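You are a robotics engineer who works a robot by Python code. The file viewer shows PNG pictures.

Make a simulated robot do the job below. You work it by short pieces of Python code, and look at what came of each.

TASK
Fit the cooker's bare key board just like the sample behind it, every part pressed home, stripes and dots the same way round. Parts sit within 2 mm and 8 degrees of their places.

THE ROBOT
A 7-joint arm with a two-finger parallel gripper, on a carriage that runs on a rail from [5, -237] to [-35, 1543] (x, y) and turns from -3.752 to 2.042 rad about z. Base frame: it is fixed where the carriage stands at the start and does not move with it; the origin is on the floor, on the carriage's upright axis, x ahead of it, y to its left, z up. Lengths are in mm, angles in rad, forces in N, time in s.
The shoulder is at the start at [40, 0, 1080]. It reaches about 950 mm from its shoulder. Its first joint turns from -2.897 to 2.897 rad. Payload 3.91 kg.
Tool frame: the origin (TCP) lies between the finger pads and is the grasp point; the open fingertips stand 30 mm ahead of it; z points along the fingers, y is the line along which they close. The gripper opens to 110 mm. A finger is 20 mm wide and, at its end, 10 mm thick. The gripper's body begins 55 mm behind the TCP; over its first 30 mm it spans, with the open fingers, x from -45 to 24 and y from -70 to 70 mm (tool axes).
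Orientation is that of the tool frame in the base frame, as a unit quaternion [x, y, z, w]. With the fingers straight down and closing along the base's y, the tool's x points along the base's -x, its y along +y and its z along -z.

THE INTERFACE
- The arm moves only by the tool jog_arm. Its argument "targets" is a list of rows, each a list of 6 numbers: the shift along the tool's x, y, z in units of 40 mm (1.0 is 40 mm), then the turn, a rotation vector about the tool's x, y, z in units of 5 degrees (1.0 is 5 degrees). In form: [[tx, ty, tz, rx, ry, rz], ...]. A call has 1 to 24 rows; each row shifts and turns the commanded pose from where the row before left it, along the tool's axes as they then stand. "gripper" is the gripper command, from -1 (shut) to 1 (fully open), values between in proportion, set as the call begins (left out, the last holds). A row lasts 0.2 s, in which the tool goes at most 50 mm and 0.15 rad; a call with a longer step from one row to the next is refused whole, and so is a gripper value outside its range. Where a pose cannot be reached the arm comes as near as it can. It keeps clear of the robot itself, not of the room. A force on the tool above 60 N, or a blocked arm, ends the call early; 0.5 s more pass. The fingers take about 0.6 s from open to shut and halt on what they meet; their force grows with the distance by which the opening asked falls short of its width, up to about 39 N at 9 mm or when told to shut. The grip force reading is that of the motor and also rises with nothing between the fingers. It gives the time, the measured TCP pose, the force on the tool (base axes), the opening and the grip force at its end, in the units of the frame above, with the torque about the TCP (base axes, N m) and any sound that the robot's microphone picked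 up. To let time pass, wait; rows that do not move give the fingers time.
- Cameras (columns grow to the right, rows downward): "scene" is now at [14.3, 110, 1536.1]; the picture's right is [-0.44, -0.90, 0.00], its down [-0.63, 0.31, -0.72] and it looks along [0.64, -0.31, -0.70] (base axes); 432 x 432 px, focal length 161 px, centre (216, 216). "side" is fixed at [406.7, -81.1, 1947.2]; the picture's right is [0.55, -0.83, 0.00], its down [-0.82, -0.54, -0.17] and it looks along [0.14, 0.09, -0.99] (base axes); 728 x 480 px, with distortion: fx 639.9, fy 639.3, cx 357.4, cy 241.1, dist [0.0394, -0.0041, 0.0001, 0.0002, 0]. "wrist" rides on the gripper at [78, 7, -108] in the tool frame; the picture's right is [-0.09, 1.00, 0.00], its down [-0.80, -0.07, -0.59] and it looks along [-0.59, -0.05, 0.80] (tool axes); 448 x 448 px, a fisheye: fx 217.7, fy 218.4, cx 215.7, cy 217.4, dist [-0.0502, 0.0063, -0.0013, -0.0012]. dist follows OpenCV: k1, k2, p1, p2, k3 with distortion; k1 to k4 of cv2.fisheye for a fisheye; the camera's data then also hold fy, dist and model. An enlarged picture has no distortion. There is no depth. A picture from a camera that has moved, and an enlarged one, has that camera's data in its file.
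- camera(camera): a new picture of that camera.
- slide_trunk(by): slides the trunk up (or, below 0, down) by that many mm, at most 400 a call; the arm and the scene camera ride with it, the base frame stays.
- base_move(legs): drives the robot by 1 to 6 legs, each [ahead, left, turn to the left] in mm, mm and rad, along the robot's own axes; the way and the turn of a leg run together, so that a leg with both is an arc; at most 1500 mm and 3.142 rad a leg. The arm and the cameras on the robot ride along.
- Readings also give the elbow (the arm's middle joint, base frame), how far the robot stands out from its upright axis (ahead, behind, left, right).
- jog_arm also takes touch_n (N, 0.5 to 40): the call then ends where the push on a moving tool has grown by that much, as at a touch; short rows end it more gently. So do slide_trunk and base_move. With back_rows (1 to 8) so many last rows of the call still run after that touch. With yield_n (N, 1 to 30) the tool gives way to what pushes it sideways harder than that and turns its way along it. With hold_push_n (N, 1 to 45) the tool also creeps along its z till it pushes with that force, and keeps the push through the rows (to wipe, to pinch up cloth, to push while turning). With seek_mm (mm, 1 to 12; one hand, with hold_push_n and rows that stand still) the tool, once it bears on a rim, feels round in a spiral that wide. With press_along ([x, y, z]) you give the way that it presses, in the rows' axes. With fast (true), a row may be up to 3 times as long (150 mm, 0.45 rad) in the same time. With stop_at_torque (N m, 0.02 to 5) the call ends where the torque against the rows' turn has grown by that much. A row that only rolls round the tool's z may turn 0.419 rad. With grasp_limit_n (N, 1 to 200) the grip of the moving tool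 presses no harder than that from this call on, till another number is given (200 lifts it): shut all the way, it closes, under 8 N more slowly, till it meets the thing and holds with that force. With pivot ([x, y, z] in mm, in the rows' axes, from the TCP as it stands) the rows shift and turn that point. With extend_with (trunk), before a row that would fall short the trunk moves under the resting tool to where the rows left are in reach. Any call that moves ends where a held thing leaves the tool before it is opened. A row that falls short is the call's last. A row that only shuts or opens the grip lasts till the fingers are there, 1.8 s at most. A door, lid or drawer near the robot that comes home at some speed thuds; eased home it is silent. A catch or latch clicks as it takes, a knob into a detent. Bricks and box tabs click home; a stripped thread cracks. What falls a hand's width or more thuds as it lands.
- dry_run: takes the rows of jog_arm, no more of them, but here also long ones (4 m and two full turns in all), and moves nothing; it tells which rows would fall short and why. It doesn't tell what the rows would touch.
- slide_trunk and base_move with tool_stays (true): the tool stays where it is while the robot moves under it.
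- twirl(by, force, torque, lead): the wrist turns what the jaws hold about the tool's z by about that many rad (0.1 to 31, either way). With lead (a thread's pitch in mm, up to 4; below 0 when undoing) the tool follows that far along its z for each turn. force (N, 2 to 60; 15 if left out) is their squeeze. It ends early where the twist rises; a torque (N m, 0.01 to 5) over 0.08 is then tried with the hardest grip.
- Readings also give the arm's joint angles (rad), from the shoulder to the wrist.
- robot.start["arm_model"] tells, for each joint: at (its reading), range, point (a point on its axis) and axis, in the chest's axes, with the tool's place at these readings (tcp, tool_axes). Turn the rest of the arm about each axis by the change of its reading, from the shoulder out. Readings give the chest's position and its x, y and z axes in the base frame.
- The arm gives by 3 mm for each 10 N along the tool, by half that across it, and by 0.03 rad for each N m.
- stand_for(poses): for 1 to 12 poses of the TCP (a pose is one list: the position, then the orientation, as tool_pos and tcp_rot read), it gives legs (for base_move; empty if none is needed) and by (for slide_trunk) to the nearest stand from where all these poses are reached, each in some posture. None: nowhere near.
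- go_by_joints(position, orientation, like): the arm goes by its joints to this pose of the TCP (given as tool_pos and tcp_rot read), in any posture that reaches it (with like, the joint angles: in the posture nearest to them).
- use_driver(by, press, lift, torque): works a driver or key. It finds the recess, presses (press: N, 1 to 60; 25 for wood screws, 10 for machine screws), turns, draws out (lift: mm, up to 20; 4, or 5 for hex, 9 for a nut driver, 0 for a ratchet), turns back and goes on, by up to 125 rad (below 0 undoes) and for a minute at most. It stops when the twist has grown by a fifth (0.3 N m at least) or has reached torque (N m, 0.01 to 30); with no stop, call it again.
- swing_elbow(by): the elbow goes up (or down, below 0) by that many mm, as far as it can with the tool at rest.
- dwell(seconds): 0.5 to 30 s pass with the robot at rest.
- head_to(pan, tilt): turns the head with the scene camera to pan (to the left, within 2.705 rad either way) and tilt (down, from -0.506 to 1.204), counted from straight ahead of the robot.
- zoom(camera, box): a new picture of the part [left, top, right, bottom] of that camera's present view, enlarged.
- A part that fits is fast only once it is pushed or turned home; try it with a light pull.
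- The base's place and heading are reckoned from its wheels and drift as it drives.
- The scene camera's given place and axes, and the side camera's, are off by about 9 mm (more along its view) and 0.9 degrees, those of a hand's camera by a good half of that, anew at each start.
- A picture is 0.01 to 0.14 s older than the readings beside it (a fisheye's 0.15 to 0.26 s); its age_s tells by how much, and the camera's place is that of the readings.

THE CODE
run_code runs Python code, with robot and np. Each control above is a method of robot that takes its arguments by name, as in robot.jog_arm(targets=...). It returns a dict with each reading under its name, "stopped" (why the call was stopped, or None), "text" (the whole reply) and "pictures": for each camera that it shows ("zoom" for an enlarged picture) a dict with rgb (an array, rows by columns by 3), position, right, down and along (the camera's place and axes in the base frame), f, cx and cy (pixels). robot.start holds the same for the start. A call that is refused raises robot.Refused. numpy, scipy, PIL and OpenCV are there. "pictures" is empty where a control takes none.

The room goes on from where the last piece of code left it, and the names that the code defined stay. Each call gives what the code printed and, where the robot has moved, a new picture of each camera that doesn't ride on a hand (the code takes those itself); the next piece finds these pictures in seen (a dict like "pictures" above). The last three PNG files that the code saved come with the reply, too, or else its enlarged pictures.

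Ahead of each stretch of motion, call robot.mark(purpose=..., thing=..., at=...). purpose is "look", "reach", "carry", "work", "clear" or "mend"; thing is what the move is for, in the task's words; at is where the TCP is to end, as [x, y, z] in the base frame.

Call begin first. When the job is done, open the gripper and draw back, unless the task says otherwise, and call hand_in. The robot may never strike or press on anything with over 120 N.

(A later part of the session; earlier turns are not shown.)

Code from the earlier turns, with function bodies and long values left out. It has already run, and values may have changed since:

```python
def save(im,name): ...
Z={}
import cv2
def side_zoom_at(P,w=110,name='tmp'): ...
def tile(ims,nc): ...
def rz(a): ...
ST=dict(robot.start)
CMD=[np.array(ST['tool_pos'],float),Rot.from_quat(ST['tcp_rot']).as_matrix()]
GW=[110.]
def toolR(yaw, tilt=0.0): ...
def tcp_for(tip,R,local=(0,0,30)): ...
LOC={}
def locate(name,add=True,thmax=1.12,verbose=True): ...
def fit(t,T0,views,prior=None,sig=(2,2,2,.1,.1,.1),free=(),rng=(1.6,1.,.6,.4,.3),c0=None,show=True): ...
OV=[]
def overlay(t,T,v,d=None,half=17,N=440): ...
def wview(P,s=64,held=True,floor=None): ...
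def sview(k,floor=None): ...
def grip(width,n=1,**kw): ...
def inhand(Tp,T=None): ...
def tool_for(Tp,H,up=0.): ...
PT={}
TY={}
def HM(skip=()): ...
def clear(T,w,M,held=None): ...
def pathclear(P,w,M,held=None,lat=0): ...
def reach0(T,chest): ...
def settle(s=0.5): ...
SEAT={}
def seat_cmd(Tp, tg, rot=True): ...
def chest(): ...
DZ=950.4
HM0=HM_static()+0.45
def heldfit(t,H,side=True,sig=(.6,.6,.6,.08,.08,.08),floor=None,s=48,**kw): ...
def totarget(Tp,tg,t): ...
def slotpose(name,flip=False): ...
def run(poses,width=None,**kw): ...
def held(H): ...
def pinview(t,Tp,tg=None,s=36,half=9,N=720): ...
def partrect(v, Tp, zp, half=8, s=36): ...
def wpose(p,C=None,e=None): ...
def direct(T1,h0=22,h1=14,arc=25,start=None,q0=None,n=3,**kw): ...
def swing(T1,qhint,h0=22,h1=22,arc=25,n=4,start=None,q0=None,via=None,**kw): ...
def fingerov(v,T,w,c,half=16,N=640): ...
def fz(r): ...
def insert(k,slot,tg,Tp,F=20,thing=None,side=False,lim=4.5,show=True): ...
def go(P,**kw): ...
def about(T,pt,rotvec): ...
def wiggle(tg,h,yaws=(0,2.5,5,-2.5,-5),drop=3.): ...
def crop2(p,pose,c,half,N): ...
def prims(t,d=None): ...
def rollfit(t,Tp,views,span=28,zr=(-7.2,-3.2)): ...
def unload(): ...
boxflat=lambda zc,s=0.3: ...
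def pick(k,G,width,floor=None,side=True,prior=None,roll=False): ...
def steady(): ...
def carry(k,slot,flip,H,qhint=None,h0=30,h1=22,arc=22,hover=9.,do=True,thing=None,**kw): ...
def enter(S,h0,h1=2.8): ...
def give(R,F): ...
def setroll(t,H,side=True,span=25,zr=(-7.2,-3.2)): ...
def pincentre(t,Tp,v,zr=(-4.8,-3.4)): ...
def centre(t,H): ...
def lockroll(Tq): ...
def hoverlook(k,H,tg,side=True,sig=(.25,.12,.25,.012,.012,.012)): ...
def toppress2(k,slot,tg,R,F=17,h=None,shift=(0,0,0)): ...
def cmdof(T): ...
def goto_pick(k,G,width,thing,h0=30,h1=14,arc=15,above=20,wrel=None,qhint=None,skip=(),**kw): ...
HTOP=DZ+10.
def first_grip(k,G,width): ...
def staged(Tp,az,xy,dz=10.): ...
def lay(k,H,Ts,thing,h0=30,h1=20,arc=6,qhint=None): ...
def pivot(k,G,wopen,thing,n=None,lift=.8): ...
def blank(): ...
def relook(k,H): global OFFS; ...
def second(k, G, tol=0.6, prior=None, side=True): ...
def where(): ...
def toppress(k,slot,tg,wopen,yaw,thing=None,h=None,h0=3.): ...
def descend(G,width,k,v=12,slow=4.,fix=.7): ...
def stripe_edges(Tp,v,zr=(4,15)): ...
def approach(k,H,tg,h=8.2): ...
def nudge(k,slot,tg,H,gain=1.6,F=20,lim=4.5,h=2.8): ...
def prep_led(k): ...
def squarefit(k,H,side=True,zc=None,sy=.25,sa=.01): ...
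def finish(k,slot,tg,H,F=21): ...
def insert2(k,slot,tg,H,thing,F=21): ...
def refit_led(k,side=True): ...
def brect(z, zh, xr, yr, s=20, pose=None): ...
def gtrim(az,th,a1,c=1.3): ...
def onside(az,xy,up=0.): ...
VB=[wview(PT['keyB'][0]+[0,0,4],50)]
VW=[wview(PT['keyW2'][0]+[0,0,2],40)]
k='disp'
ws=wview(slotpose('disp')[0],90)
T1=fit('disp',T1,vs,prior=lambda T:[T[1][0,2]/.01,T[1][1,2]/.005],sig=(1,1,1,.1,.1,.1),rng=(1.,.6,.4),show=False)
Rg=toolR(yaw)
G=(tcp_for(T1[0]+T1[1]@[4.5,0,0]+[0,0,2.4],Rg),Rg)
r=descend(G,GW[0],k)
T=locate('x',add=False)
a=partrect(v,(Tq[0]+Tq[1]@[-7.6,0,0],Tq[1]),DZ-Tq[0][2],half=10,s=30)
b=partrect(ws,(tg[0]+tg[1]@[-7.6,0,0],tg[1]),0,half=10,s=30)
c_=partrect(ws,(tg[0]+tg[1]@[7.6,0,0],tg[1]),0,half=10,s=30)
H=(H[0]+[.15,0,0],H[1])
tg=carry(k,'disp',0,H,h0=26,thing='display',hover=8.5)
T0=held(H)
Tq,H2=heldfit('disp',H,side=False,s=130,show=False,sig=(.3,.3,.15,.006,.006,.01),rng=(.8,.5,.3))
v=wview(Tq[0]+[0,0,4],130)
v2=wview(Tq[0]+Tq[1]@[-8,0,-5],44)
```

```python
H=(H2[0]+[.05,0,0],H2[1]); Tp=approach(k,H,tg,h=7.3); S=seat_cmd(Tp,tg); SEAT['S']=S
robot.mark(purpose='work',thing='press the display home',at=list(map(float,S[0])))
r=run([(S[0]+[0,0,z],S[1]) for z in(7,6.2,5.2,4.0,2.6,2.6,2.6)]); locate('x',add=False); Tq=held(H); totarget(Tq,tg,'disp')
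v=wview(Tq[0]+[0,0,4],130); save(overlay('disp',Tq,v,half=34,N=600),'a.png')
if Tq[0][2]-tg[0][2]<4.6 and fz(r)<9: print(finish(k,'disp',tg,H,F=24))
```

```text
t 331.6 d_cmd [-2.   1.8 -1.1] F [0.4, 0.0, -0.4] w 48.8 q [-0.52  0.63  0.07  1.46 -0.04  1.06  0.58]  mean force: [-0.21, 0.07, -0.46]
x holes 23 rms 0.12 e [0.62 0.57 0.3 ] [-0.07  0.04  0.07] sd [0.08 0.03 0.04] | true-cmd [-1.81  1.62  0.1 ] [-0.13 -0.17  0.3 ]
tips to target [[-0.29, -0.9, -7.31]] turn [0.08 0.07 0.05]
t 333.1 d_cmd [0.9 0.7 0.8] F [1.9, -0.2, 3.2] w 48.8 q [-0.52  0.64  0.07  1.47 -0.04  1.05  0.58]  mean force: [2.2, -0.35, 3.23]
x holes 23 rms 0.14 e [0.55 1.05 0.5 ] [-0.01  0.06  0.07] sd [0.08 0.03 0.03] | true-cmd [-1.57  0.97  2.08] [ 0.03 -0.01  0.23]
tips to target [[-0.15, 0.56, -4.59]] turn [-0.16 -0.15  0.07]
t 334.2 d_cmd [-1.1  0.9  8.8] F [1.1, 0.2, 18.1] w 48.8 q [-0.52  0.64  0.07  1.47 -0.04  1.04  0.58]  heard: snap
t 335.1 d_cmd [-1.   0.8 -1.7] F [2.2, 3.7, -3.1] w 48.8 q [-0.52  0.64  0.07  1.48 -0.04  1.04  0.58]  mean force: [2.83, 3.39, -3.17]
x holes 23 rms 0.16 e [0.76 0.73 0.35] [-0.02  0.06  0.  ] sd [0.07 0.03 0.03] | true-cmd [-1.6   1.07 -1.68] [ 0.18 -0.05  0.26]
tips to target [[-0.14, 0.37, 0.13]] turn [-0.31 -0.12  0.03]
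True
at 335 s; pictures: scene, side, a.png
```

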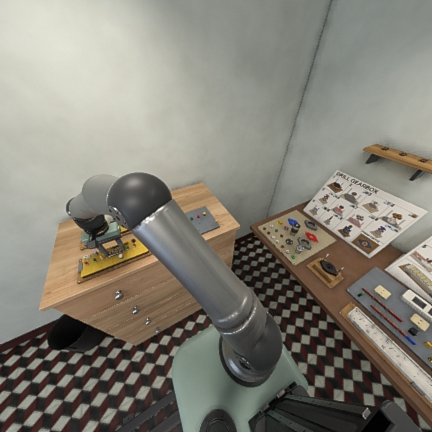

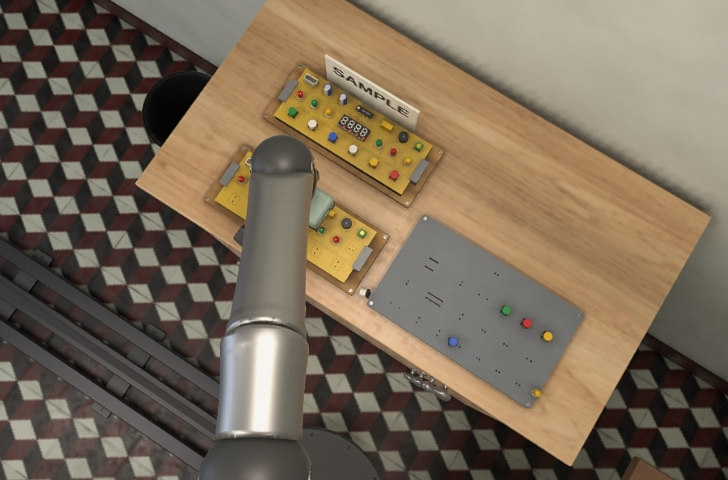

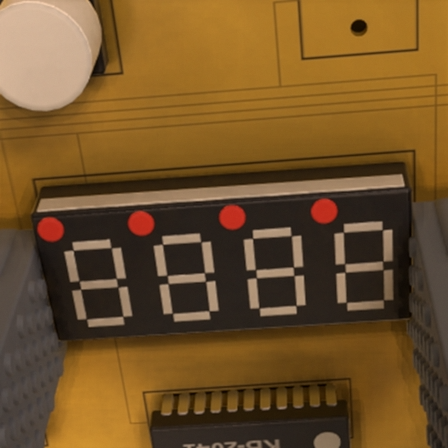

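```python
unload(); ims=[]
for kk in ('ledY2','keyB','keyW2','keyG','keyR','keyY'):
    z=side_zoom_at(PT[kk][0]+[0,0,5],w=70,name='n_'+kk+'b'); Z['n_'+kk]=z; v=sview('n_'+kk); T0=PT[kk]
    if kk=='keyW2': T1=fit('key',T0,[v]+VW[:0],sig=(2,2,2,.15,.15,.15),show=False,rng=(2.5,1.6,1,.6,.4))
    else: T1=fit(TY[kk],T0,[v]+(VB if kk=='keyB' else []),sig=(1.5,1.5,.5,.05,.05,.1),show=False)
    ims.append(overlay(TY[kk],T1,v,half=17,N=500)); PT[kk]=T1
save(tile(ims,3),'a.png')
```

```text
fit led pos [ 507.46 -334.63  960.9 ] axis [-0.    0.02  1.  ] x [ 1. -0.  0.] moved [ 0.44 -0.39  0.02] [-1.05 -0.17 -0.  ] sd [0.07 0.15 0.5 ] [0.69 0.54 5.73] {}
fit key pos [ 501.45 -191.73  960.97] axis [-0.    0.01  1.  ] x [ 0.86  0.51 -0.  ] moved [ 0.15 -0.25 -0.16] [-0.64 -0.22 -4.05] sd [0.04 0.05 0.05] [0.41 0.36 0.74] {}
fit key pos [491.41 -46.73 959.3 ] axis [-0.25  0.92 -0.3 ] x [-0.96 -0.2   0.17] moved [-0.22  0.33 -0.42] [ 7.73 11.61 -1.96] sd [0.16 0.09 1.83] [0.71 0.96 0.51] {}
fit key pos [ 586.07 -233.12  960.1 ] axis [ 0.01 -0.01  1.  ] x [ 1.    0.01 -0.01] moved [ 0.09  0.12 -0.02] [ 0.26  0.44 -0.78] sd [0.1  0.09 0.5 ] [0.49 0.48 0.98] {}
fit key pos [ 586.88 -268.96  960.13] axis [ 0. -0.  1.] x [ 1.    0.01 -0.  ] moved [-0.01 -0.05  0.  ] [ 0.08  0.08 -0.67] sd [0.1  0.11 0.5 ] [0.46 0.44 0.95] {}
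fit key pos [ 587.7  -304.79  960.09] axis [ 0.01 -0.    1.  ] x [ 1.    0.01 -0.01] moved [ 0.03  0.14 -0.03] [ 0.17  0.36 -0.39] sd [0.1  0.12 0.49] [0.44 0.42 0.88] {}
at 335 s; pictures: a.png
```

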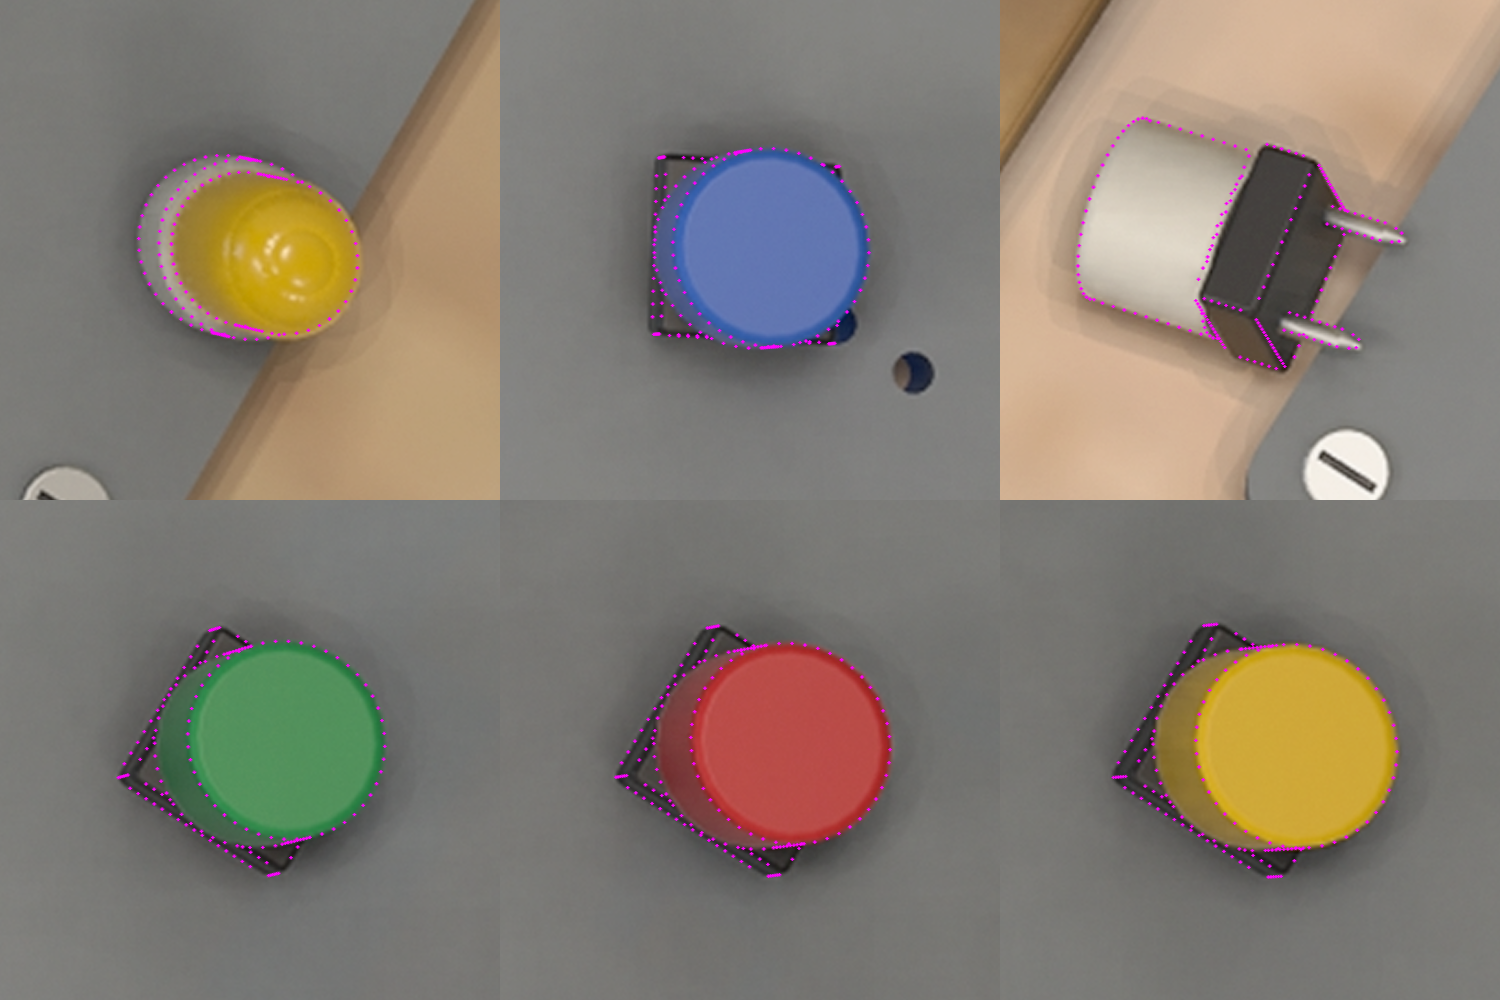

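```python
k='ledY2'; PT[k]=(PT[k][0],np.eye(3))
def upgrasp(Tp,yaw,tilt,zc,zx):
    # lower fingertip corner zc above the part's bottom, the end face crossing the part's axis at zx
    R=toolR(yaw,tilt); x=R[:,0]; p=Tp[0]+[0,0,zx]; s=(zc-zx)/x[2]; corner=p+x*s
    return corner-R@[10,0,30],R
for yaw in (0,-20,20):
    G=upgrasp(PT[k],yaw,30,3.7,7.2); print(yaw,G[1][:,2],clear(G,17,HM([k])),reach0(G,chest()))
G=upgrasp(PT[k],0,30,3.7,7.2); H=inhand(PT[k],G); print(H[0])
for yaw in range(-100,101,25):
    I=tool_for((slotpose('lY2')[0],rz(np.radians(yaw))),H); print(yaw,clear(I,14,HM([k])),reach0(I,chest()))
blank()
```

```text
0 [ 0.5   0.   -0.87] {'fing': 4.2, 'body': 80.3, 'motor': 97.4, 'cam': 1052.1, 'wrist': 131.8} (array([ 0.37,  0.25,  0.  ,  2.26,  0.93,  0.23, -1.24]), np.float64(1.286358127240302e-11))
-20 [ 0.47 -0.17 -0.87] {'fing': 4.2, 'body': 76.6, 'motor': 97.4, 'cam': 147.5, 'wrist': 122.9} (array([ 0.27,  0.23, -0.  ,  2.28, -0.38,  0.11,  0.45]), np.float64(4.0384498916506603e-13))
20 [ 0.47  0.17 -0.87] {'fing': 4.2, 'body': 80.3, 'motor': 97.4, 'cam': 1052.1, 'wrist': 122.9} (array([ 0.46,  0.29,  0.  ,  2.19,  0.96,  0.46, -1.64]), np.float64(1.2559259999438236e-13))
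[ 6.6   0.   36.24]
-100 {'fing': 3.3, 'body': 55.6, 'motor': 84.9, 'cam': 50.1, 'wrist': 92.5} (array([-0.57,  0.71, -0.  ,  1.42, -0.38,  1.4 ,  2.46]), np.float64(2.4352163706814835e-13))
-75 {'fing': 3.3, 'body': 57.0, 'motor': 84.1, 'cam': 65.1, 'wrist': 93.5} (array([-0.62,  0.61, -0.  ,  1.61, -0.53,  1.18,  2.2 ]), np.float64(1.950256295586621e-13))
-50 {'fing': 3.3, 'body': 61.6, 'motor': 79.2, 'cam': 89.1, 'wrist': 93.8} (array([-0.63,  0.5 , -0.  ,  1.8 , -0.67,  0.93,  1.94]), np.float64(2.104118895052287e-12))
-25 {'fing': 2.3, 'body': 56.4, 'motor': 83.6, 'cam': 112.1, 'wrist': 114.8} (array([-0.6 ,  0.4 , -0.  ,  1.97, -0.79,  0.65,  1.65]), np.float64(2.4444780180397795e-13))
0 {'fing': -1.2, 'body': 77.7, 'motor': 90.0, 'cam': 152.9, 'wrist': 126.7} (array([-0.52,  0.33, -0.  ,  2.08, -0.77,  0.36,  1.2 ]), np.float64(1.7300886161769827e-13))
25 {'fing': -1.2, 'body': 75.6, 'motor': 92.0, 'cam': 142.7, 'wrist': 123.3} (array([-0.41,  0.31, -0.  ,  2.12,  0.08,  0.19, -0.1 ]), np.float64(3.4495394230405357e-13))
50 {'fing': -1.2, 'body': 79.4, 'motor': 92.0, 'cam': 89.1, 'wrist': 114.2} (array([-0.29,  0.34,  0.  ,  2.07,  0.79,  0.39, -1.27]), np.float64(3.1983840774153616e-13))
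75 {'fing': 3.3, 'body': 80.8, 'motor': 92.0, 'cam': 79.1, 'wrist': 113.3} (array([-0.22,  0.41,  0.  ,  1.95,  0.78,  0.68, -1.69]), np.float64(2.3638792532526134e-13))
100 {'fing': 3.3, 'body': 83.4, 'motor': 92.0, 'cam': 79.1, 'wrist': 113.3} (array([-0.19,  0.51, -0.  ,  1.78,  0.66,  0.95, -1.97]), np.float64(2.0257844808553823e-13))
at 335 s; pictures: a.png
```

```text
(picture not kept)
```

```python
HM0[np.isclose(HM0,5.)]=3.3
G=upgrasp(PT[k],-55,30,4.1,7.3); print(clear(G,17,HM([k])),reach0(G,chest()))
T=goto_pick(k,G,17,'yellow LED standing on the holder',skip=['disp'],wrel=55,h0=32,arc=14)
vs=[wview(PT[k][0]+[0,0,7],60),sview('n_'+k)]
T1=fit('led',PT[k],vs,sig=(1,1,1,.04,.04,.001),prior=lambda T:[T[1][1,0]/.001])
```

```text
{'fing': 4.6, 'body': 70.7, 'motor': 97.8, 'cam': 76.5, 'wrist': 108.1} (array([ 0.11,  0.3 , -0.  ,  2.18, -0.94,  0.48,  1.67]), np.float64(1.2075771517622805e-11))
direct 15 err 0.0 max step [0.02 0.07 0.07 0.1  0.07 0.06 0.08] end [-0.38  0.3  -0.55  2.16 -0.58  0.42  1.33]
t 336.8 d_cmd [-1.   0.1 -0.7] F [0.8, -1.0, -0.3] w 54.9 q [-0.52  0.6   0.07  1.47 -0.04  1.09  0.58]  
rows 16 clear {'fing': (16.8, 0.0), 'body': (90.9, 12.7), 'motor': (108.0, 0.0), 'cam': (96.7, 12.7), 'wrist': (126.2, 12.7)}
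t 340.1 d_cmd [-2.   0.7 -2.1] F [1.7, 0.5, 0.2] w 16.6 q [-0.37  0.3  -0.54  2.16 -0.57  0.43  1.32]  mean force: [-0.32, 0.21, -0.19]
x holes 17 rms 0.11 e [ 0.46  0.84 -0.86] [-0.12  0.03  0.08] sd [0.07 0.06 0.08] | true-cmd [-2.78 -0.4  -0.67] [0.21 0.27 0.  ]
fit led pos [ 507.44 -334.58  961.03] axis [-0.    0.01  1.  ] x [1. 0. 0.] moved [-0.04  0.18  0.14] [-0.84 -0.14 -0.  ] sd [0.05 0.08 0.1 ] [0.63 0.46 0.04] {}
at 341 s; pictures: scene, side, fit.png
```

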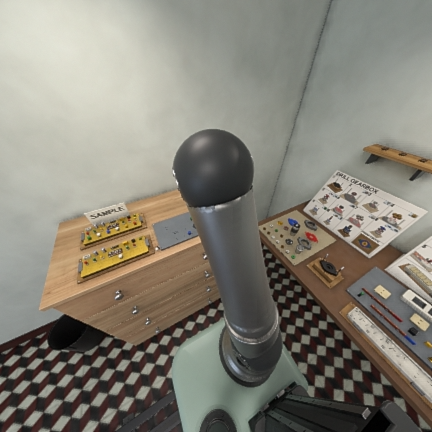

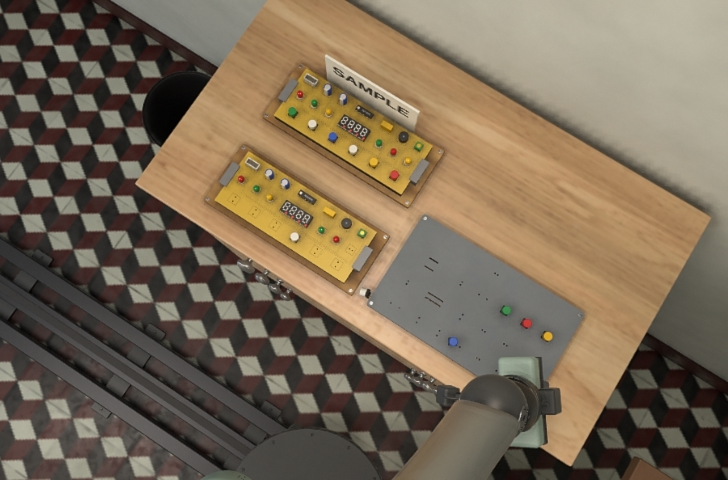

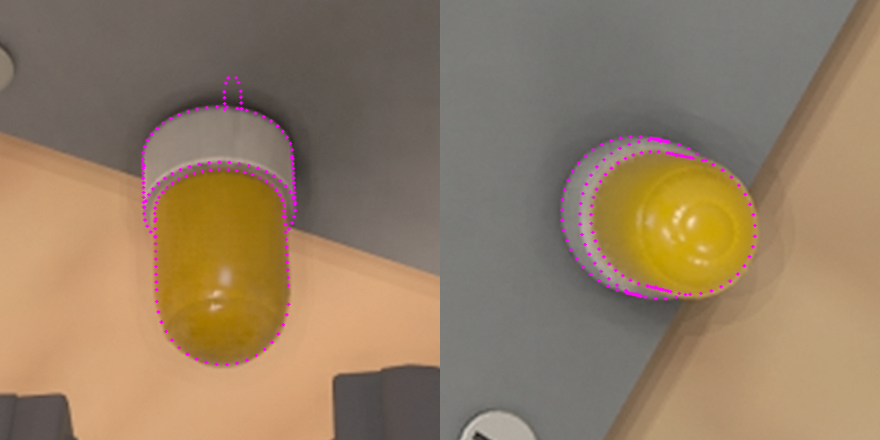

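```python
PT[k]=T1; G=upgrasp(T1,-55,30,4.1,7.3)
r=descend(G,17,k,fix=.5); assert not r['stopped']
grip(0,n=2); T=locate('x',add=False); print('vs plan',T[0]-G[0]); H=inhand(PT[k]); print(H[0])
Tq,H=heldfit('led',H,side=False,show=False,prior=lambda Q:[(Q[0][2]-T1[0][2])/.15]+lockroll(T1)(Q),sig=(.5,.5,.5,.02,.02,.02)); H0=H
robot.mark(purpose='carry',thing='yellow LED',at=list(map(float,tool_for(slotpose('lY2'),H)[0])))
A=tuple(CMD); r=run([(A[0]+[0,0,z],A[1]) for z in(1.5,4,8,13,17,18,18,18)]); settle(); T=locate('x',add=False); Tq=held(H)
v=wview(Tq[0]+[0,0,-2],40); save(np.hstack([pinview('led',Tq,None,s=40,half=10,N=600),cv2.resize(side_zoom_at(Tq[0],w=60)['rgb'],(910,600))]),'a.png')
```

```text
clear at grasp {'fing': 4.8, 'body': 70.9, 'motor': 98.0, 'cam': 76.6, 'wrist': 108.3}
t 342.2 d_cmd [-1.8  0.7  1.1] F [0.2, -0.7, -0.3] w 16.6 q [-0.39  0.35 -0.56  2.18 -0.59  0.36  1.37]  
x holes 17 rms 0.14 e [-1.24  1.49 -0.35] [-0.02  0.04 -0.  ] sd [0.05 0.05 0.06] | true-cmd [-2.53 -0.09 -0.14] [0.21 0.18 0.02]
off plan [-0.19 -0.09  0.29]
t 343.0 d_cmd [-1.6  0.6  1.3] F [-4.4, 5.9, 3.9] w 8.3 q [-0.39  0.35 -0.56  2.18 -0.6   0.36  1.38]  mean force: [0.1, 0.08, 1.42]
x holes 17 rms 0.11 e [-1.16  1.46 -0.22] [0.01 0.14 0.  ] sd [0.05 0.05 0.06] | true-cmd [-2.33 -0.11  0.1 ] [0.2  0.17 0.02]
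vs plan [ 0.01 -0.11  0.54]
[ 7.65 -0.   36.73]
fit led pos [ 507.25 -334.25  961.01] axis [-0.    0.01  1.  ] x [1. 0. 0.] moved [-0.2   0.28 -0.03] [ 0.31 -0.08  0.  ] sd [0.14 0.19 0.13] [0.85 0.77 0.11] {}
in hand [ 7.99  0.03 36.57] change [ 0.34  0.03 -0.16] [-0.21  0.21  0.12] corners along the part [4.72, 14.57]
t 344.9 d_cmd [-0.4  1.  -1.8] F [-1.3, -0.1, 0.1] w 0.2 q [-0.38  0.3  -0.55  2.16 -0.58  0.41  1.34] STOP stopped in row 8: the held thing left the tool; the commanded pose is now the measured one mean force: [-0.24, 0.55, -0.19] | stopped in row 8: the held thing left the tool; the commanded pose is now the measured one
x holes 17 rms 0.07 e [0.46 1.78 0.26] [ 0.04  0.13 -0.07] sd [0.06 0.06 0.08] | true-cmd [-1.47 -1.32  0.58] [-0.2   0.04 -0.08]
at 346 s; pictures: scene, side, a.png
```

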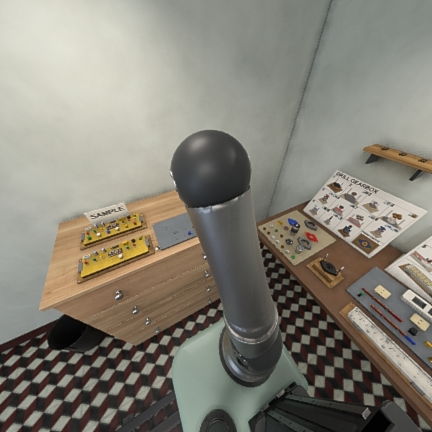

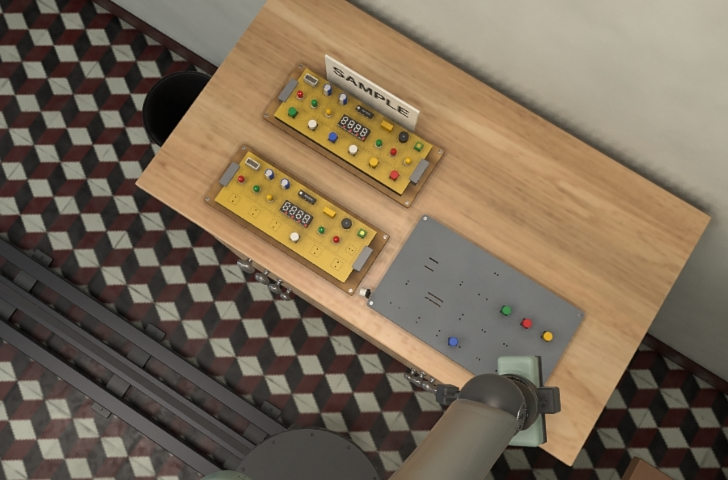

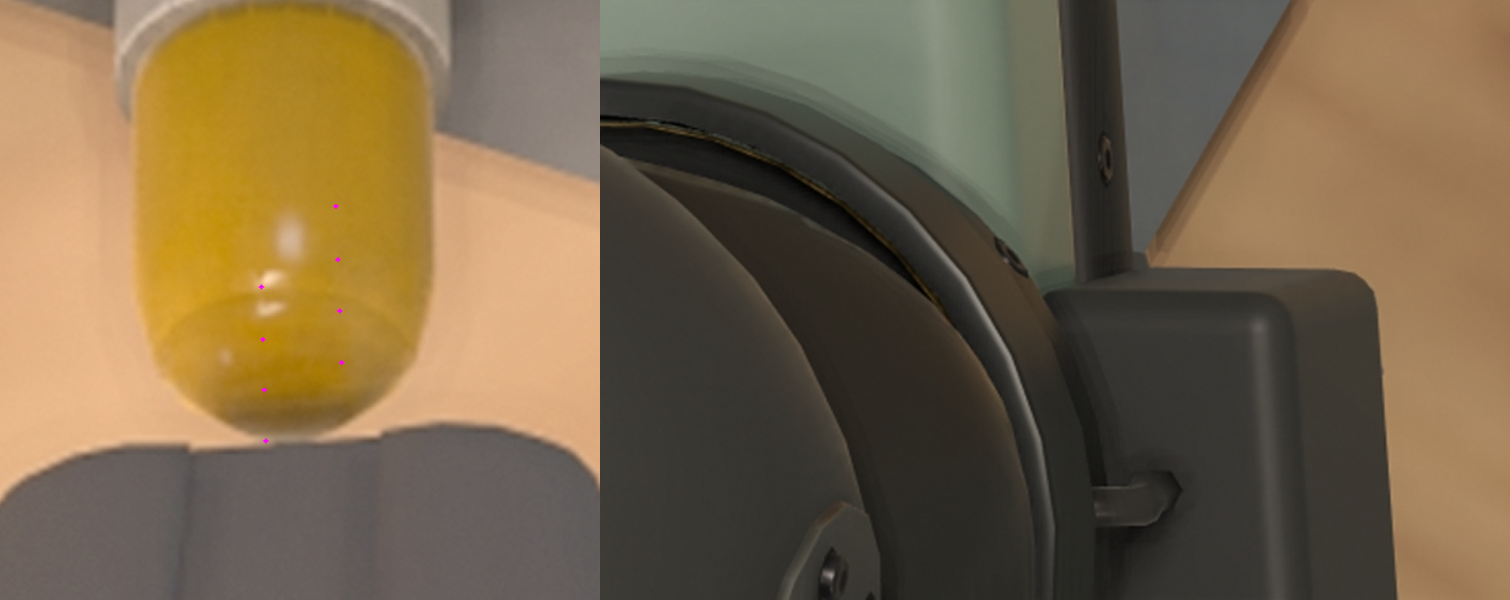

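```python
print(r['text'])
vs=[wview(T1[0]+[0,0,6],50)]
T2=fit('led',T1,vs,sig=(.15,.15,2,.04,.04,.001),prior=lambda T:[T[1][1,0]/.001],show=False)
save(np.hstack([overlay('led',T1,vs[0],half=14,N=700),cv2.resize((255*(vs[0]['p']['rgb']/255.)**.6).astype(np.uint8),(700,700),interpolation=cv2.INTER_CUBIC)]),'a.png')
```

```text
clock: 344.9
tool_pos: [502.6, -323.8, 1012.8]
tcp_rot: [0.446, 0.857, -0.117, 0.23]
ft_force: [-1.3, -0.1, 0.1]
mean force: [-0.24, 0.55, -0.19]
torque: [-0.01, 0.02, -0.03]
gripper_width: 0.2
finger_force: 30.0
joint angles: [-0.379, 0.305, -0.548, 2.162, -0.579, 0.414, 1.339]
elbow: [187.7, -162.1, 1436.0]
joints allow a turn about the tool's z of: [3.142, -4.712]
trunk travel left (down, up): [-527.0, 63.0]
robot x, y, heading: [2.2, -200.8, -0.003]
stands out: [539.0, 209.0, 1955.0, 250.0]
chest position: [5.3, -199.0, 1082.0]
chest axes: [[1.0, 0.0, 0.0001], [0.0, 1.0, 0.0], [-0.0001, 0.0, 1.0]]
head pan, tilt: [-0.456, 0.773]
stopped in row 8: the held thing left the tool; the commanded pose is now the measured one
fit led pos [ 507.48 -334.44  960.45] axis [-0.01 -0.    1.  ] x [ 1.   -0.    0.01] moved [-0.07 -0.03 -0.58] [ 1.09 -0.72  0.  ] sd [0.08 0.13 0.13] [1.08 0.75 0.04] {}
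at 346 s; pictures: a.png
```

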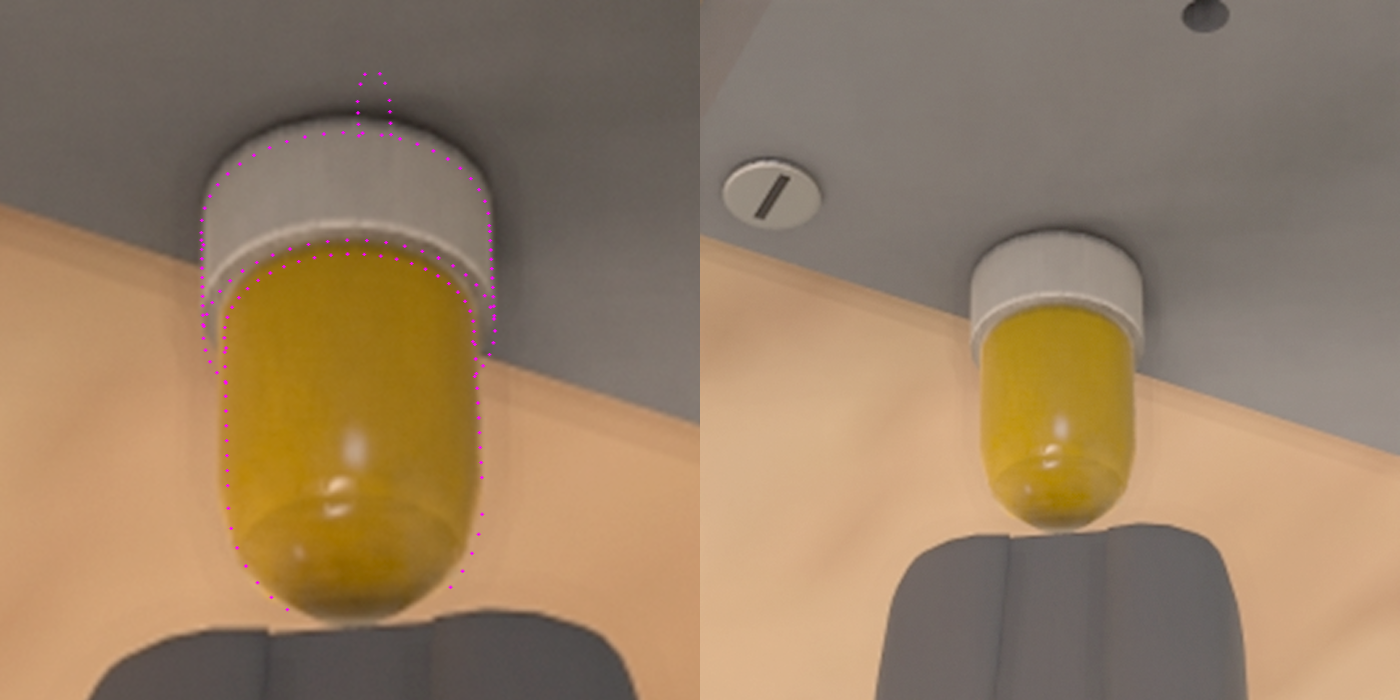

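```python
PT[k]=(T2[0],np.eye(3)); 
for tl in (15,20,25):
    G=upgrasp(PT[k],1.2,tl,1.1,1.1+3*np.tan(np.radians(tl))); print(tl,clear(G,18,HM([k])),reach0(G,chest()))
G=upgrasp(PT[k],1.2,20,1.1,2.2)
P=direct(cmdof((G[0]+[0,0,20],G[1])),h0=0,h1=0,arc=2,n=2,v1=2,acc=9); print(pathclear(P,18,HM()))
v=sview('n_'+k); im=partrect(v,(np.r_[T2[0][:2],HTOP],rz(np.radians(1.2))),0,half=14,s=24); save(im,'a.png')
```

```text
15 {'fing': 1.2, 'body': 83.7, 'motor': 95.0, 'cam': 168.4, 'wrist': 130.0} (array([ 0.32,  0.33,  0.  ,  2.07,  0.18,  0.51, -0.49]), np.float64(4.0943857109320583e-13))
20 {'fing': 1.2, 'body': 84.5, 'motor': 95.5, 'cam': 162.9, 'wrist': 128.8} (array([ 0.34,  0.3 ,  0.  ,  2.13,  0.31,  0.4 , -0.63]), np.float64(1.0621961686850359e-12))
25 {'fing': 1.2, 'body': 81.9, 'motor': 95.3, 'cam': 1061.8, 'wrist': 128.1} (array([ 0.36,  0.28,  0.  ,  2.19,  0.55,  0.3 , -0.87]), np.float64(2.1614961812282077e-13))
direct 11 err 0.0 max step [0.17 0.02 0.15 0.02 0.14 0.03 0.3 ] end [ 0.57  0.27  0.26  2.11  0.11  0.44 -0.44]
{'fing': (21.4, 0.0), 'body': (87.8, 0.0), 'motor': (98.6, 10.7), 'cam': (94.0, 0.0), 'wrist': (123.2, 0.0)}
at 346 s; pictures: a.png
```

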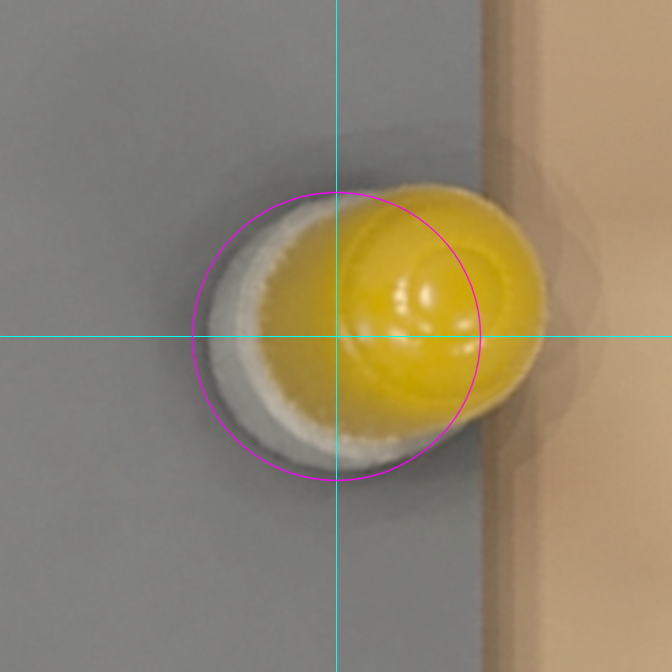

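```python
robot.mark(purpose='mend',thing='yellow LED, stuck in the holder',at=list(map(float,G[0])))
P=direct(cmdof((G[0]+[0,0,20],G[1])),h0=0,h1=0,arc=2,n=2,v1=2,acc=9); go(P,width=18); settle(); locate('x',add=False)
vs=[wview(PT[k][0]+[0,0,7],60)]
T1=fit('led',PT[k],vs,sig=(.4,.4,.3,.04,.04,.001),prior=lambda T:[T[1][1,0]/.001],show=False); PT[k]=T1; o=list(OV)
G=upgrasp(PT[k],1.2,20,1.2,2.3)
r=descend(G,18,k,fix=.5); assert not r['stopped']
grip(0,n=3); T=locate('x',add=False); print('vs plan',T[0]-G[0]); H=inhand(PT[k]); print(H[0], ST['finger_force'])
Tq,H=heldfit('led',H,side=False,show=False,prior=lambda Q:[(Q[0][2]-T1[0][2])/.15]+lockroll(T1)(Q),sig=(.5,.5,.5,.02,.02,.02)); save(tile(o+OV,2),'a.png')
```

```text
direct 11 err 0.0 max step [0.17 0.02 0.15 0.02 0.14 0.03 0.3 ] end [ 0.57  0.27  0.26  2.11  0.11  0.44 -0.44]
rows 14 clear {'fing': (21.4, 0.0), 'body': (87.8, 0.0), 'motor': (98.6, 10.7), 'cam': (94.0, 0.0), 'wrist': (123.2, 0.0)}
t 348.9 d_cmd [-0.6 -1.6  1.8] F [0.1, 0.5, -0.5] w 18.0 q [ 0.58  0.27  0.27  2.1   0.12  0.44 -0.45]  mean force: [0.32, -0.14, -0.1]
x holes 21 rms 0.12 e [-0.68  0.74  1.05] [-0.03  0.08 -0.06] sd [0.07 0.06 0.08] | true-cmd [-1.4  -2.13  1.34] [ 0.04 -0.05 -0.1 ]
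fit led pos [ 507.35 -334.47  960.5 ] axis [ 0.01 -0.01  1.  ] x [ 1.    0.   -0.01] moved [-0.03 -0.17  0.04] [ 0.86  0.59 -0.  ] sd [0.22 0.05 0.24] [0.55 0.97 0.04] {}
clear at grasp {'fing': 1.3, 'body': 84.6, 'motor': 95.7, 'cam': 163.1, 'wrist': 129.0}
t 351.0 d_cmd [-1.5 -0.2 -0.4] F [-0.8, 0.4, 0.0] w 18.0 q [ 0.57  0.31  0.26  2.13  0.11  0.39 -0.45]  
x holes 21 rms 0.11 e [-1.2   0.57 -0.63] [-0.17  0.    0.13] sd [0.06 0.05 0.07] | true-cmd [-2.46 -1.18  0.99] [ 0.09 -0.15 -0.18]
off plan [-0.82 -0.31  0.42]
t 351.5 d_cmd [-0.8 -0.6  0.2] F [-0.2, 0.8, 0.0] w 18.0 q [ 0.57  0.31  0.26  2.13  0.11  0.38 -0.44]  
t 352.5 d_cmd [-2.1 -0.2  0.6] F [-3.3, -1.1, 1.8] w 10.0 q [ 0.56  0.31  0.26  2.13  0.11  0.38 -0.44]  mean force: [-0.62, -0.32, 1.64]
x holes 22 rms 0.08 e [-2.1   1.05 -0.41] [-0.08 -0.04  0.01] sd [0.06 0.05 0.06] | true-cmd [-2.02 -1.07  0.49] [ 0.05 -0.13 -0.24]
vs plan [ 0.44  0.1  -0.5 ]
[ 7.86 -0.09 31.53] 39.6
fit led pos [ 507.26 -334.39  960.48] axis [ 0.   -0.01  1.  ] x [ 1. -0. -0.] moved [-0.14  0.16 -0.02] [-0.53 -0.34 -0.  ] sd [0.16 0.09 0.14] [0.81 0.91 0.12] {}
in hand [ 7.95 -0.01 31.52] change [ 0.09  0.08 -0.01] [ 0.5  -0.33 -0.18] corners along the part [0.71, 7.65]
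at 353 s; pictures: scene, side, a.png
```

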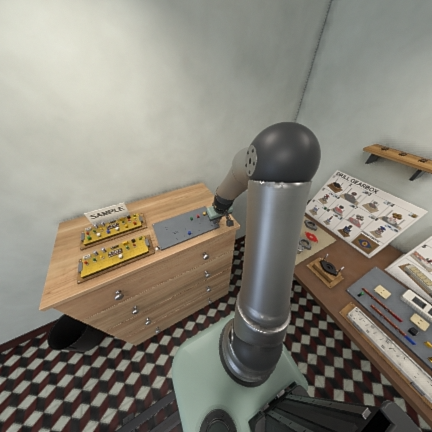

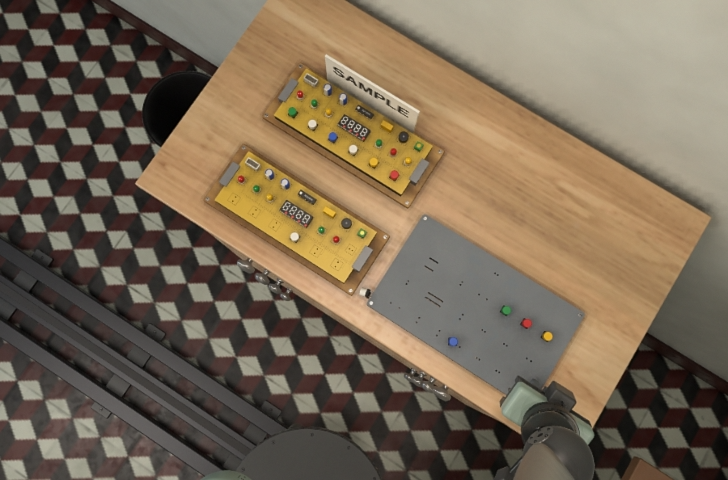

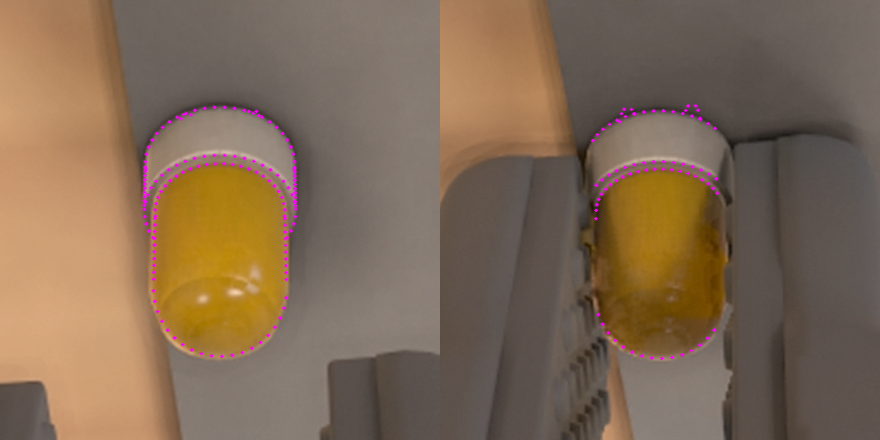

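```python
A0=tuple(CMD); T00=LOC['T']; H00=H; ey=rz(np.radians(1.2))[:,1]
def probe(dl,du,n=3,fitH=True):
    global H
    a=CMD[0].copy(); b=A0[0]-ey*dl+[0,0,du]
    r=run([(a+(b-a)*t,A0[1]) for t in np.linspace(0,1,n+1)[1:]]+[(b,A0[1])]*3); print('torque',r.get('torque'))
    T=locate('x',add=False); print('hand moved',T[0]-T00[0]); T0=held(H)
    Tq=fit('led',T0,[wview(T0[0]+[0,0,5],48)],sig=(.2,.4,1.5,.05,.02,.001),show=False,prior=lockroll(T0)); H=inhand(Tq); print('part moved',Tq[0]-T1[0],'in hand',H[0]-H00[0])
    save(overlay('led',Tq,wview(T0[0]+[0,0,5],48),half=14,N=600),'a.png'); return r
robot.mark(purpose='mend',thing='ease the yellow LED out of the holder',at=list(map(float,A0[0]+[0,-8,12])))
r=probe(0,4.5)
```

```text
t 353.8 d_cmd [-1.7 -1.3 -0.2] F [-2.4, 0.7, -4.6] w 9.9 q [ 0.56  0.31  0.26  2.12  0.1   0.4  -0.44]  mean force: [-0.48, -0.4, -5.39]
torque [0.07, 0.34, 0.04]
x holes 22 rms 0.16 e [-0.98  0.34 -0.19] [-0.12 -0.15 -0.1 ] sd [0.06 0.05 0.07] | true-cmd [-1.95 -0.93 -1.35] [ 0.05 -0.09 -0.2 ]
hand moved [0.07 0.15 2.66]
fit led pos [ 507.26 -334.31  961.23] axis [0.01 0.01 1.  ] x [ 1.    0.   -0.01] moved [-0.03  0.05 -1.9 ] [-0.75  0.14  0.  ] sd [0.19 0.08 0.2 ] [0.69 0.85 0.05] {}
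part moved [-0.1   0.17  0.73] in hand [ 0.71 -0.06  1.77]
at 354 s; pictures: scene, side, a.png
```

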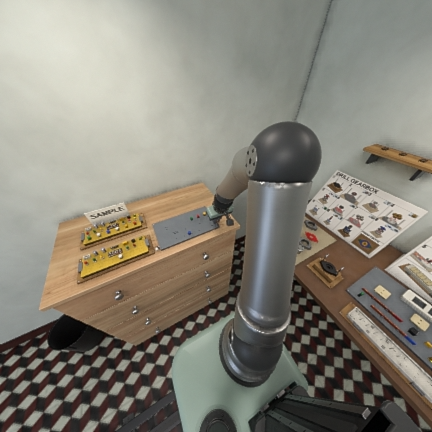

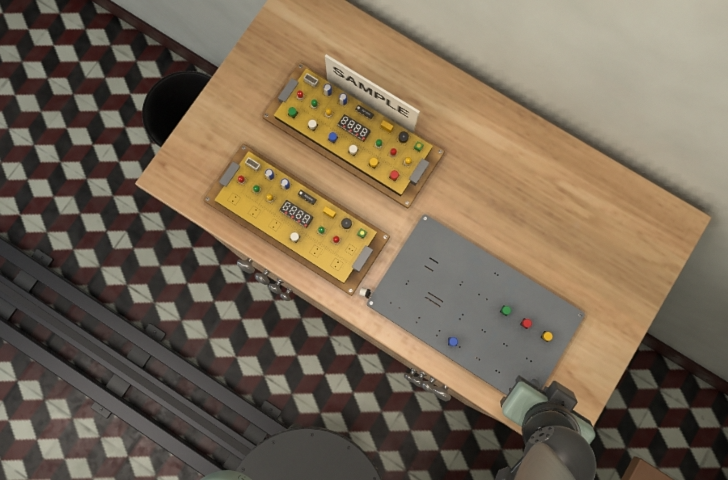

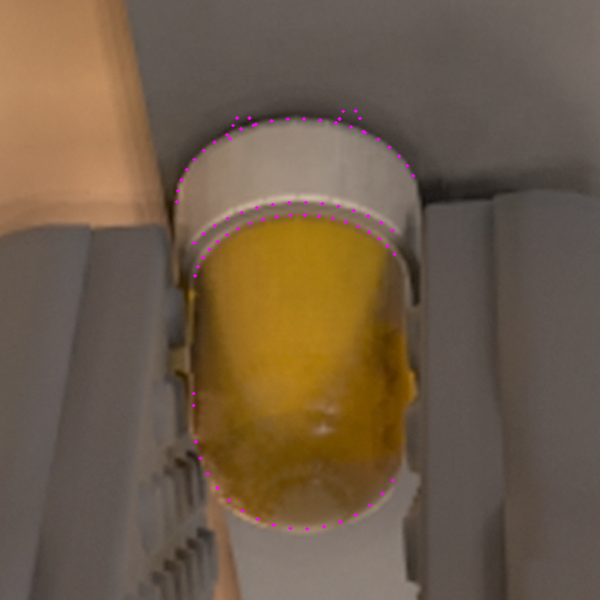

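```python
r=probe(4.5,3.0)
```

```text
t 355.1 d_cmd [-0.6  3.1  0.8] F [-8.7, 6.2, 5.0] w 10.0 q [ 0.58  0.31  0.27  2.12  0.12  0.4  -0.46]  mean force: [-2.21, 6.3, -0.93]
torque [0.29, 0.53, 0.04]
x holes 22 rms 0.14 e [-1.67  0.38 -0.23] [-0.04 -0.02 -0.11] sd [0.06 0.05 0.07] | true-cmd [-1.81  2.73  1.07] [ 0.62 -0.1  -0.01]
hand moved [ 0.31 -0.7   3.58]
fit led pos [ 507.46 -334.62  960.84] axis [ 0.01 -0.03  1.  ] x [ 1.    0.   -0.01] moved [-0.03 -0.04 -1.32] [ 1.45  0.04 -0.  ] sd [0.19 0.08 0.2 ] [0.69 0.85 0.05] {}
part moved [ 0.11 -0.14  0.34] in hand [1.19 0.1  2.99]
at 355 s; pictures: scene, side, a.png
```

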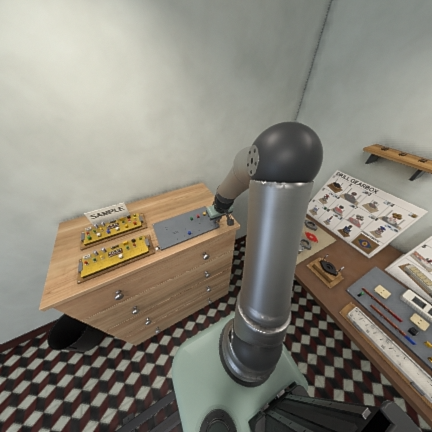

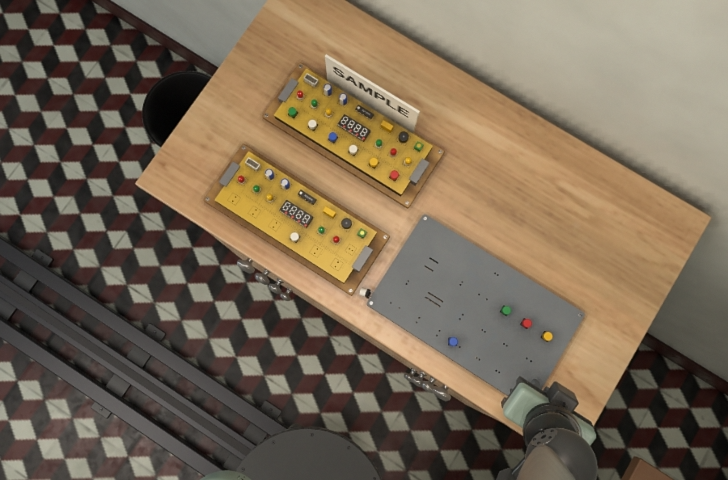

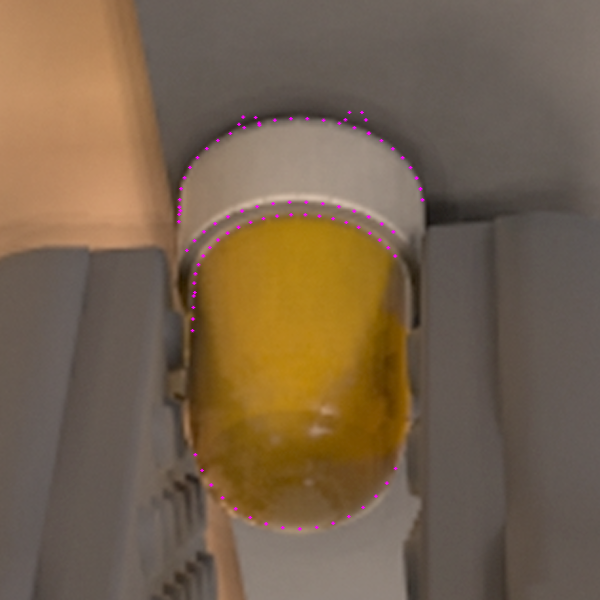

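```python
r=probe(10,1.5)
```

```text
t 356.4 d_cmd [-1.   6.4  2.5] F [-0.9, 16.7, 1.4] w 10.4 q [ 0.61  0.32  0.29  2.11  0.14  0.41 -0.49]  mean force: [-2.6, 16.67, 3.24]
torque [0.64, 0.02, -0.02]
x holes 22 rms 0.15 e [-0.72  0.63 -1.18] [-0.11 -0.07 -0.01] sd [0.06 0.05 0.07] | true-cmd [-1.66  6.84  2.14] [ 1.27 -0.17  0.15]
hand moved [ 0.57 -2.09  3.14]
fit led pos [ 507.76 -335.35  960.1 ] axis [ 0.01 -0.08  1.  ] x [ 1.    0.01 -0.01] moved [-0.02 -0.08 -0.34] [ 2.15 -0.04 -0.  ] sd [0.19 0.07 0.2 ] [0.72 0.88 0.05] {}
part moved [ 0.41 -0.88 -0.4 ] in hand [1.3  0.35 3.3 ]
at 356 s; pictures: scene, side, a.png
```

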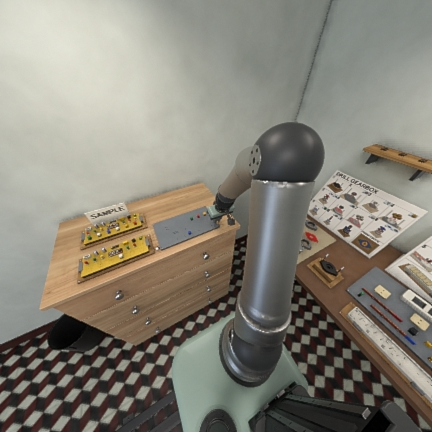

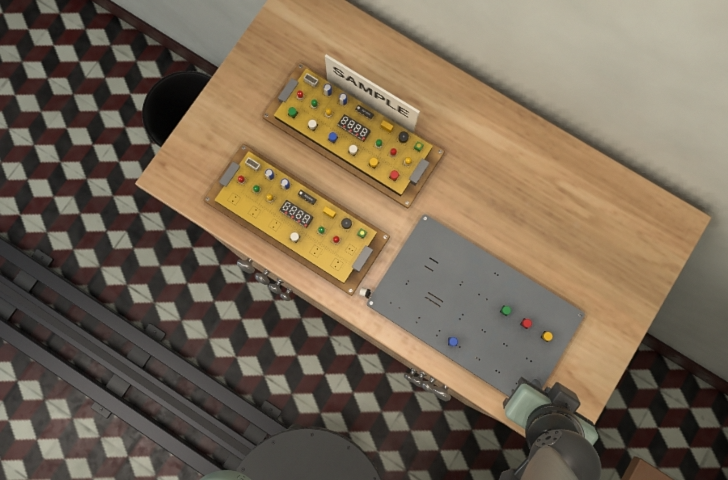

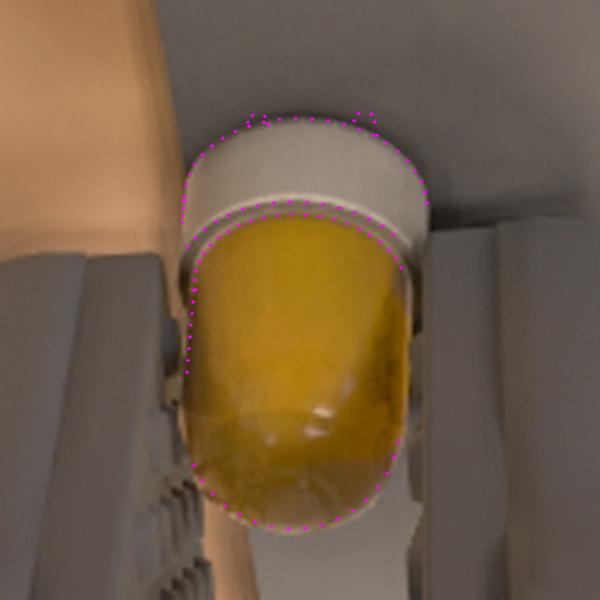

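```python
def watch(s=1.5):
    global H
    settle(s); print('mean',ST.get('mean force'),ST['ft_force'],ST['torque'],ST['gripper_width'])
    T=locate('x',add=False); print('hand moved',T[0]-T00[0]); T0=held(H)
    Tq=fit('led',T0,[wview(T0[0]+[0,0,5],48)],sig=(.2,.4,1.5,.05,.02,.001),show=False,prior=lockroll(T0)); H=inhand(Tq); print('part moved',Tq[0]-T1[0],'in hand',H[0]-H00[0])
    save(overlay('led',Tq,wview(T0[0]+[0,0,5],48),half=14,N=600),'a.png')
watch(2.0)
```

```text
mean [-1.61, 15.34, 2.41] [-3.4, 16.8, 3.7] [0.64, 0.25, 0.12] 10.4
x holes 22 rms 0.17 e [-0.58  1.16 -0.11] [-0.06  0.07  0.01] sd [0.06 0.05 0.07] | true-cmd [-1.18  5.56  1.72] [ 1.04 -0.13  0.14]
hand moved [ 1.05 -3.37  2.73]
fit led pos [ 508.17 -336.84  959.54] axis [ 0.01 -0.07  1.  ] x [ 1.    0.01 -0.01] moved [-0.03 -0.04 -0.13] [-0.19  0.09  0.  ] sd [0.19 0.07 0.2 ] [0.69 0.8  0.05] {}
part moved [ 0.82 -2.37 -0.96] in hand [1.39 0.28 3.41]
at 358 s; pictures: scene, side, a.png
```

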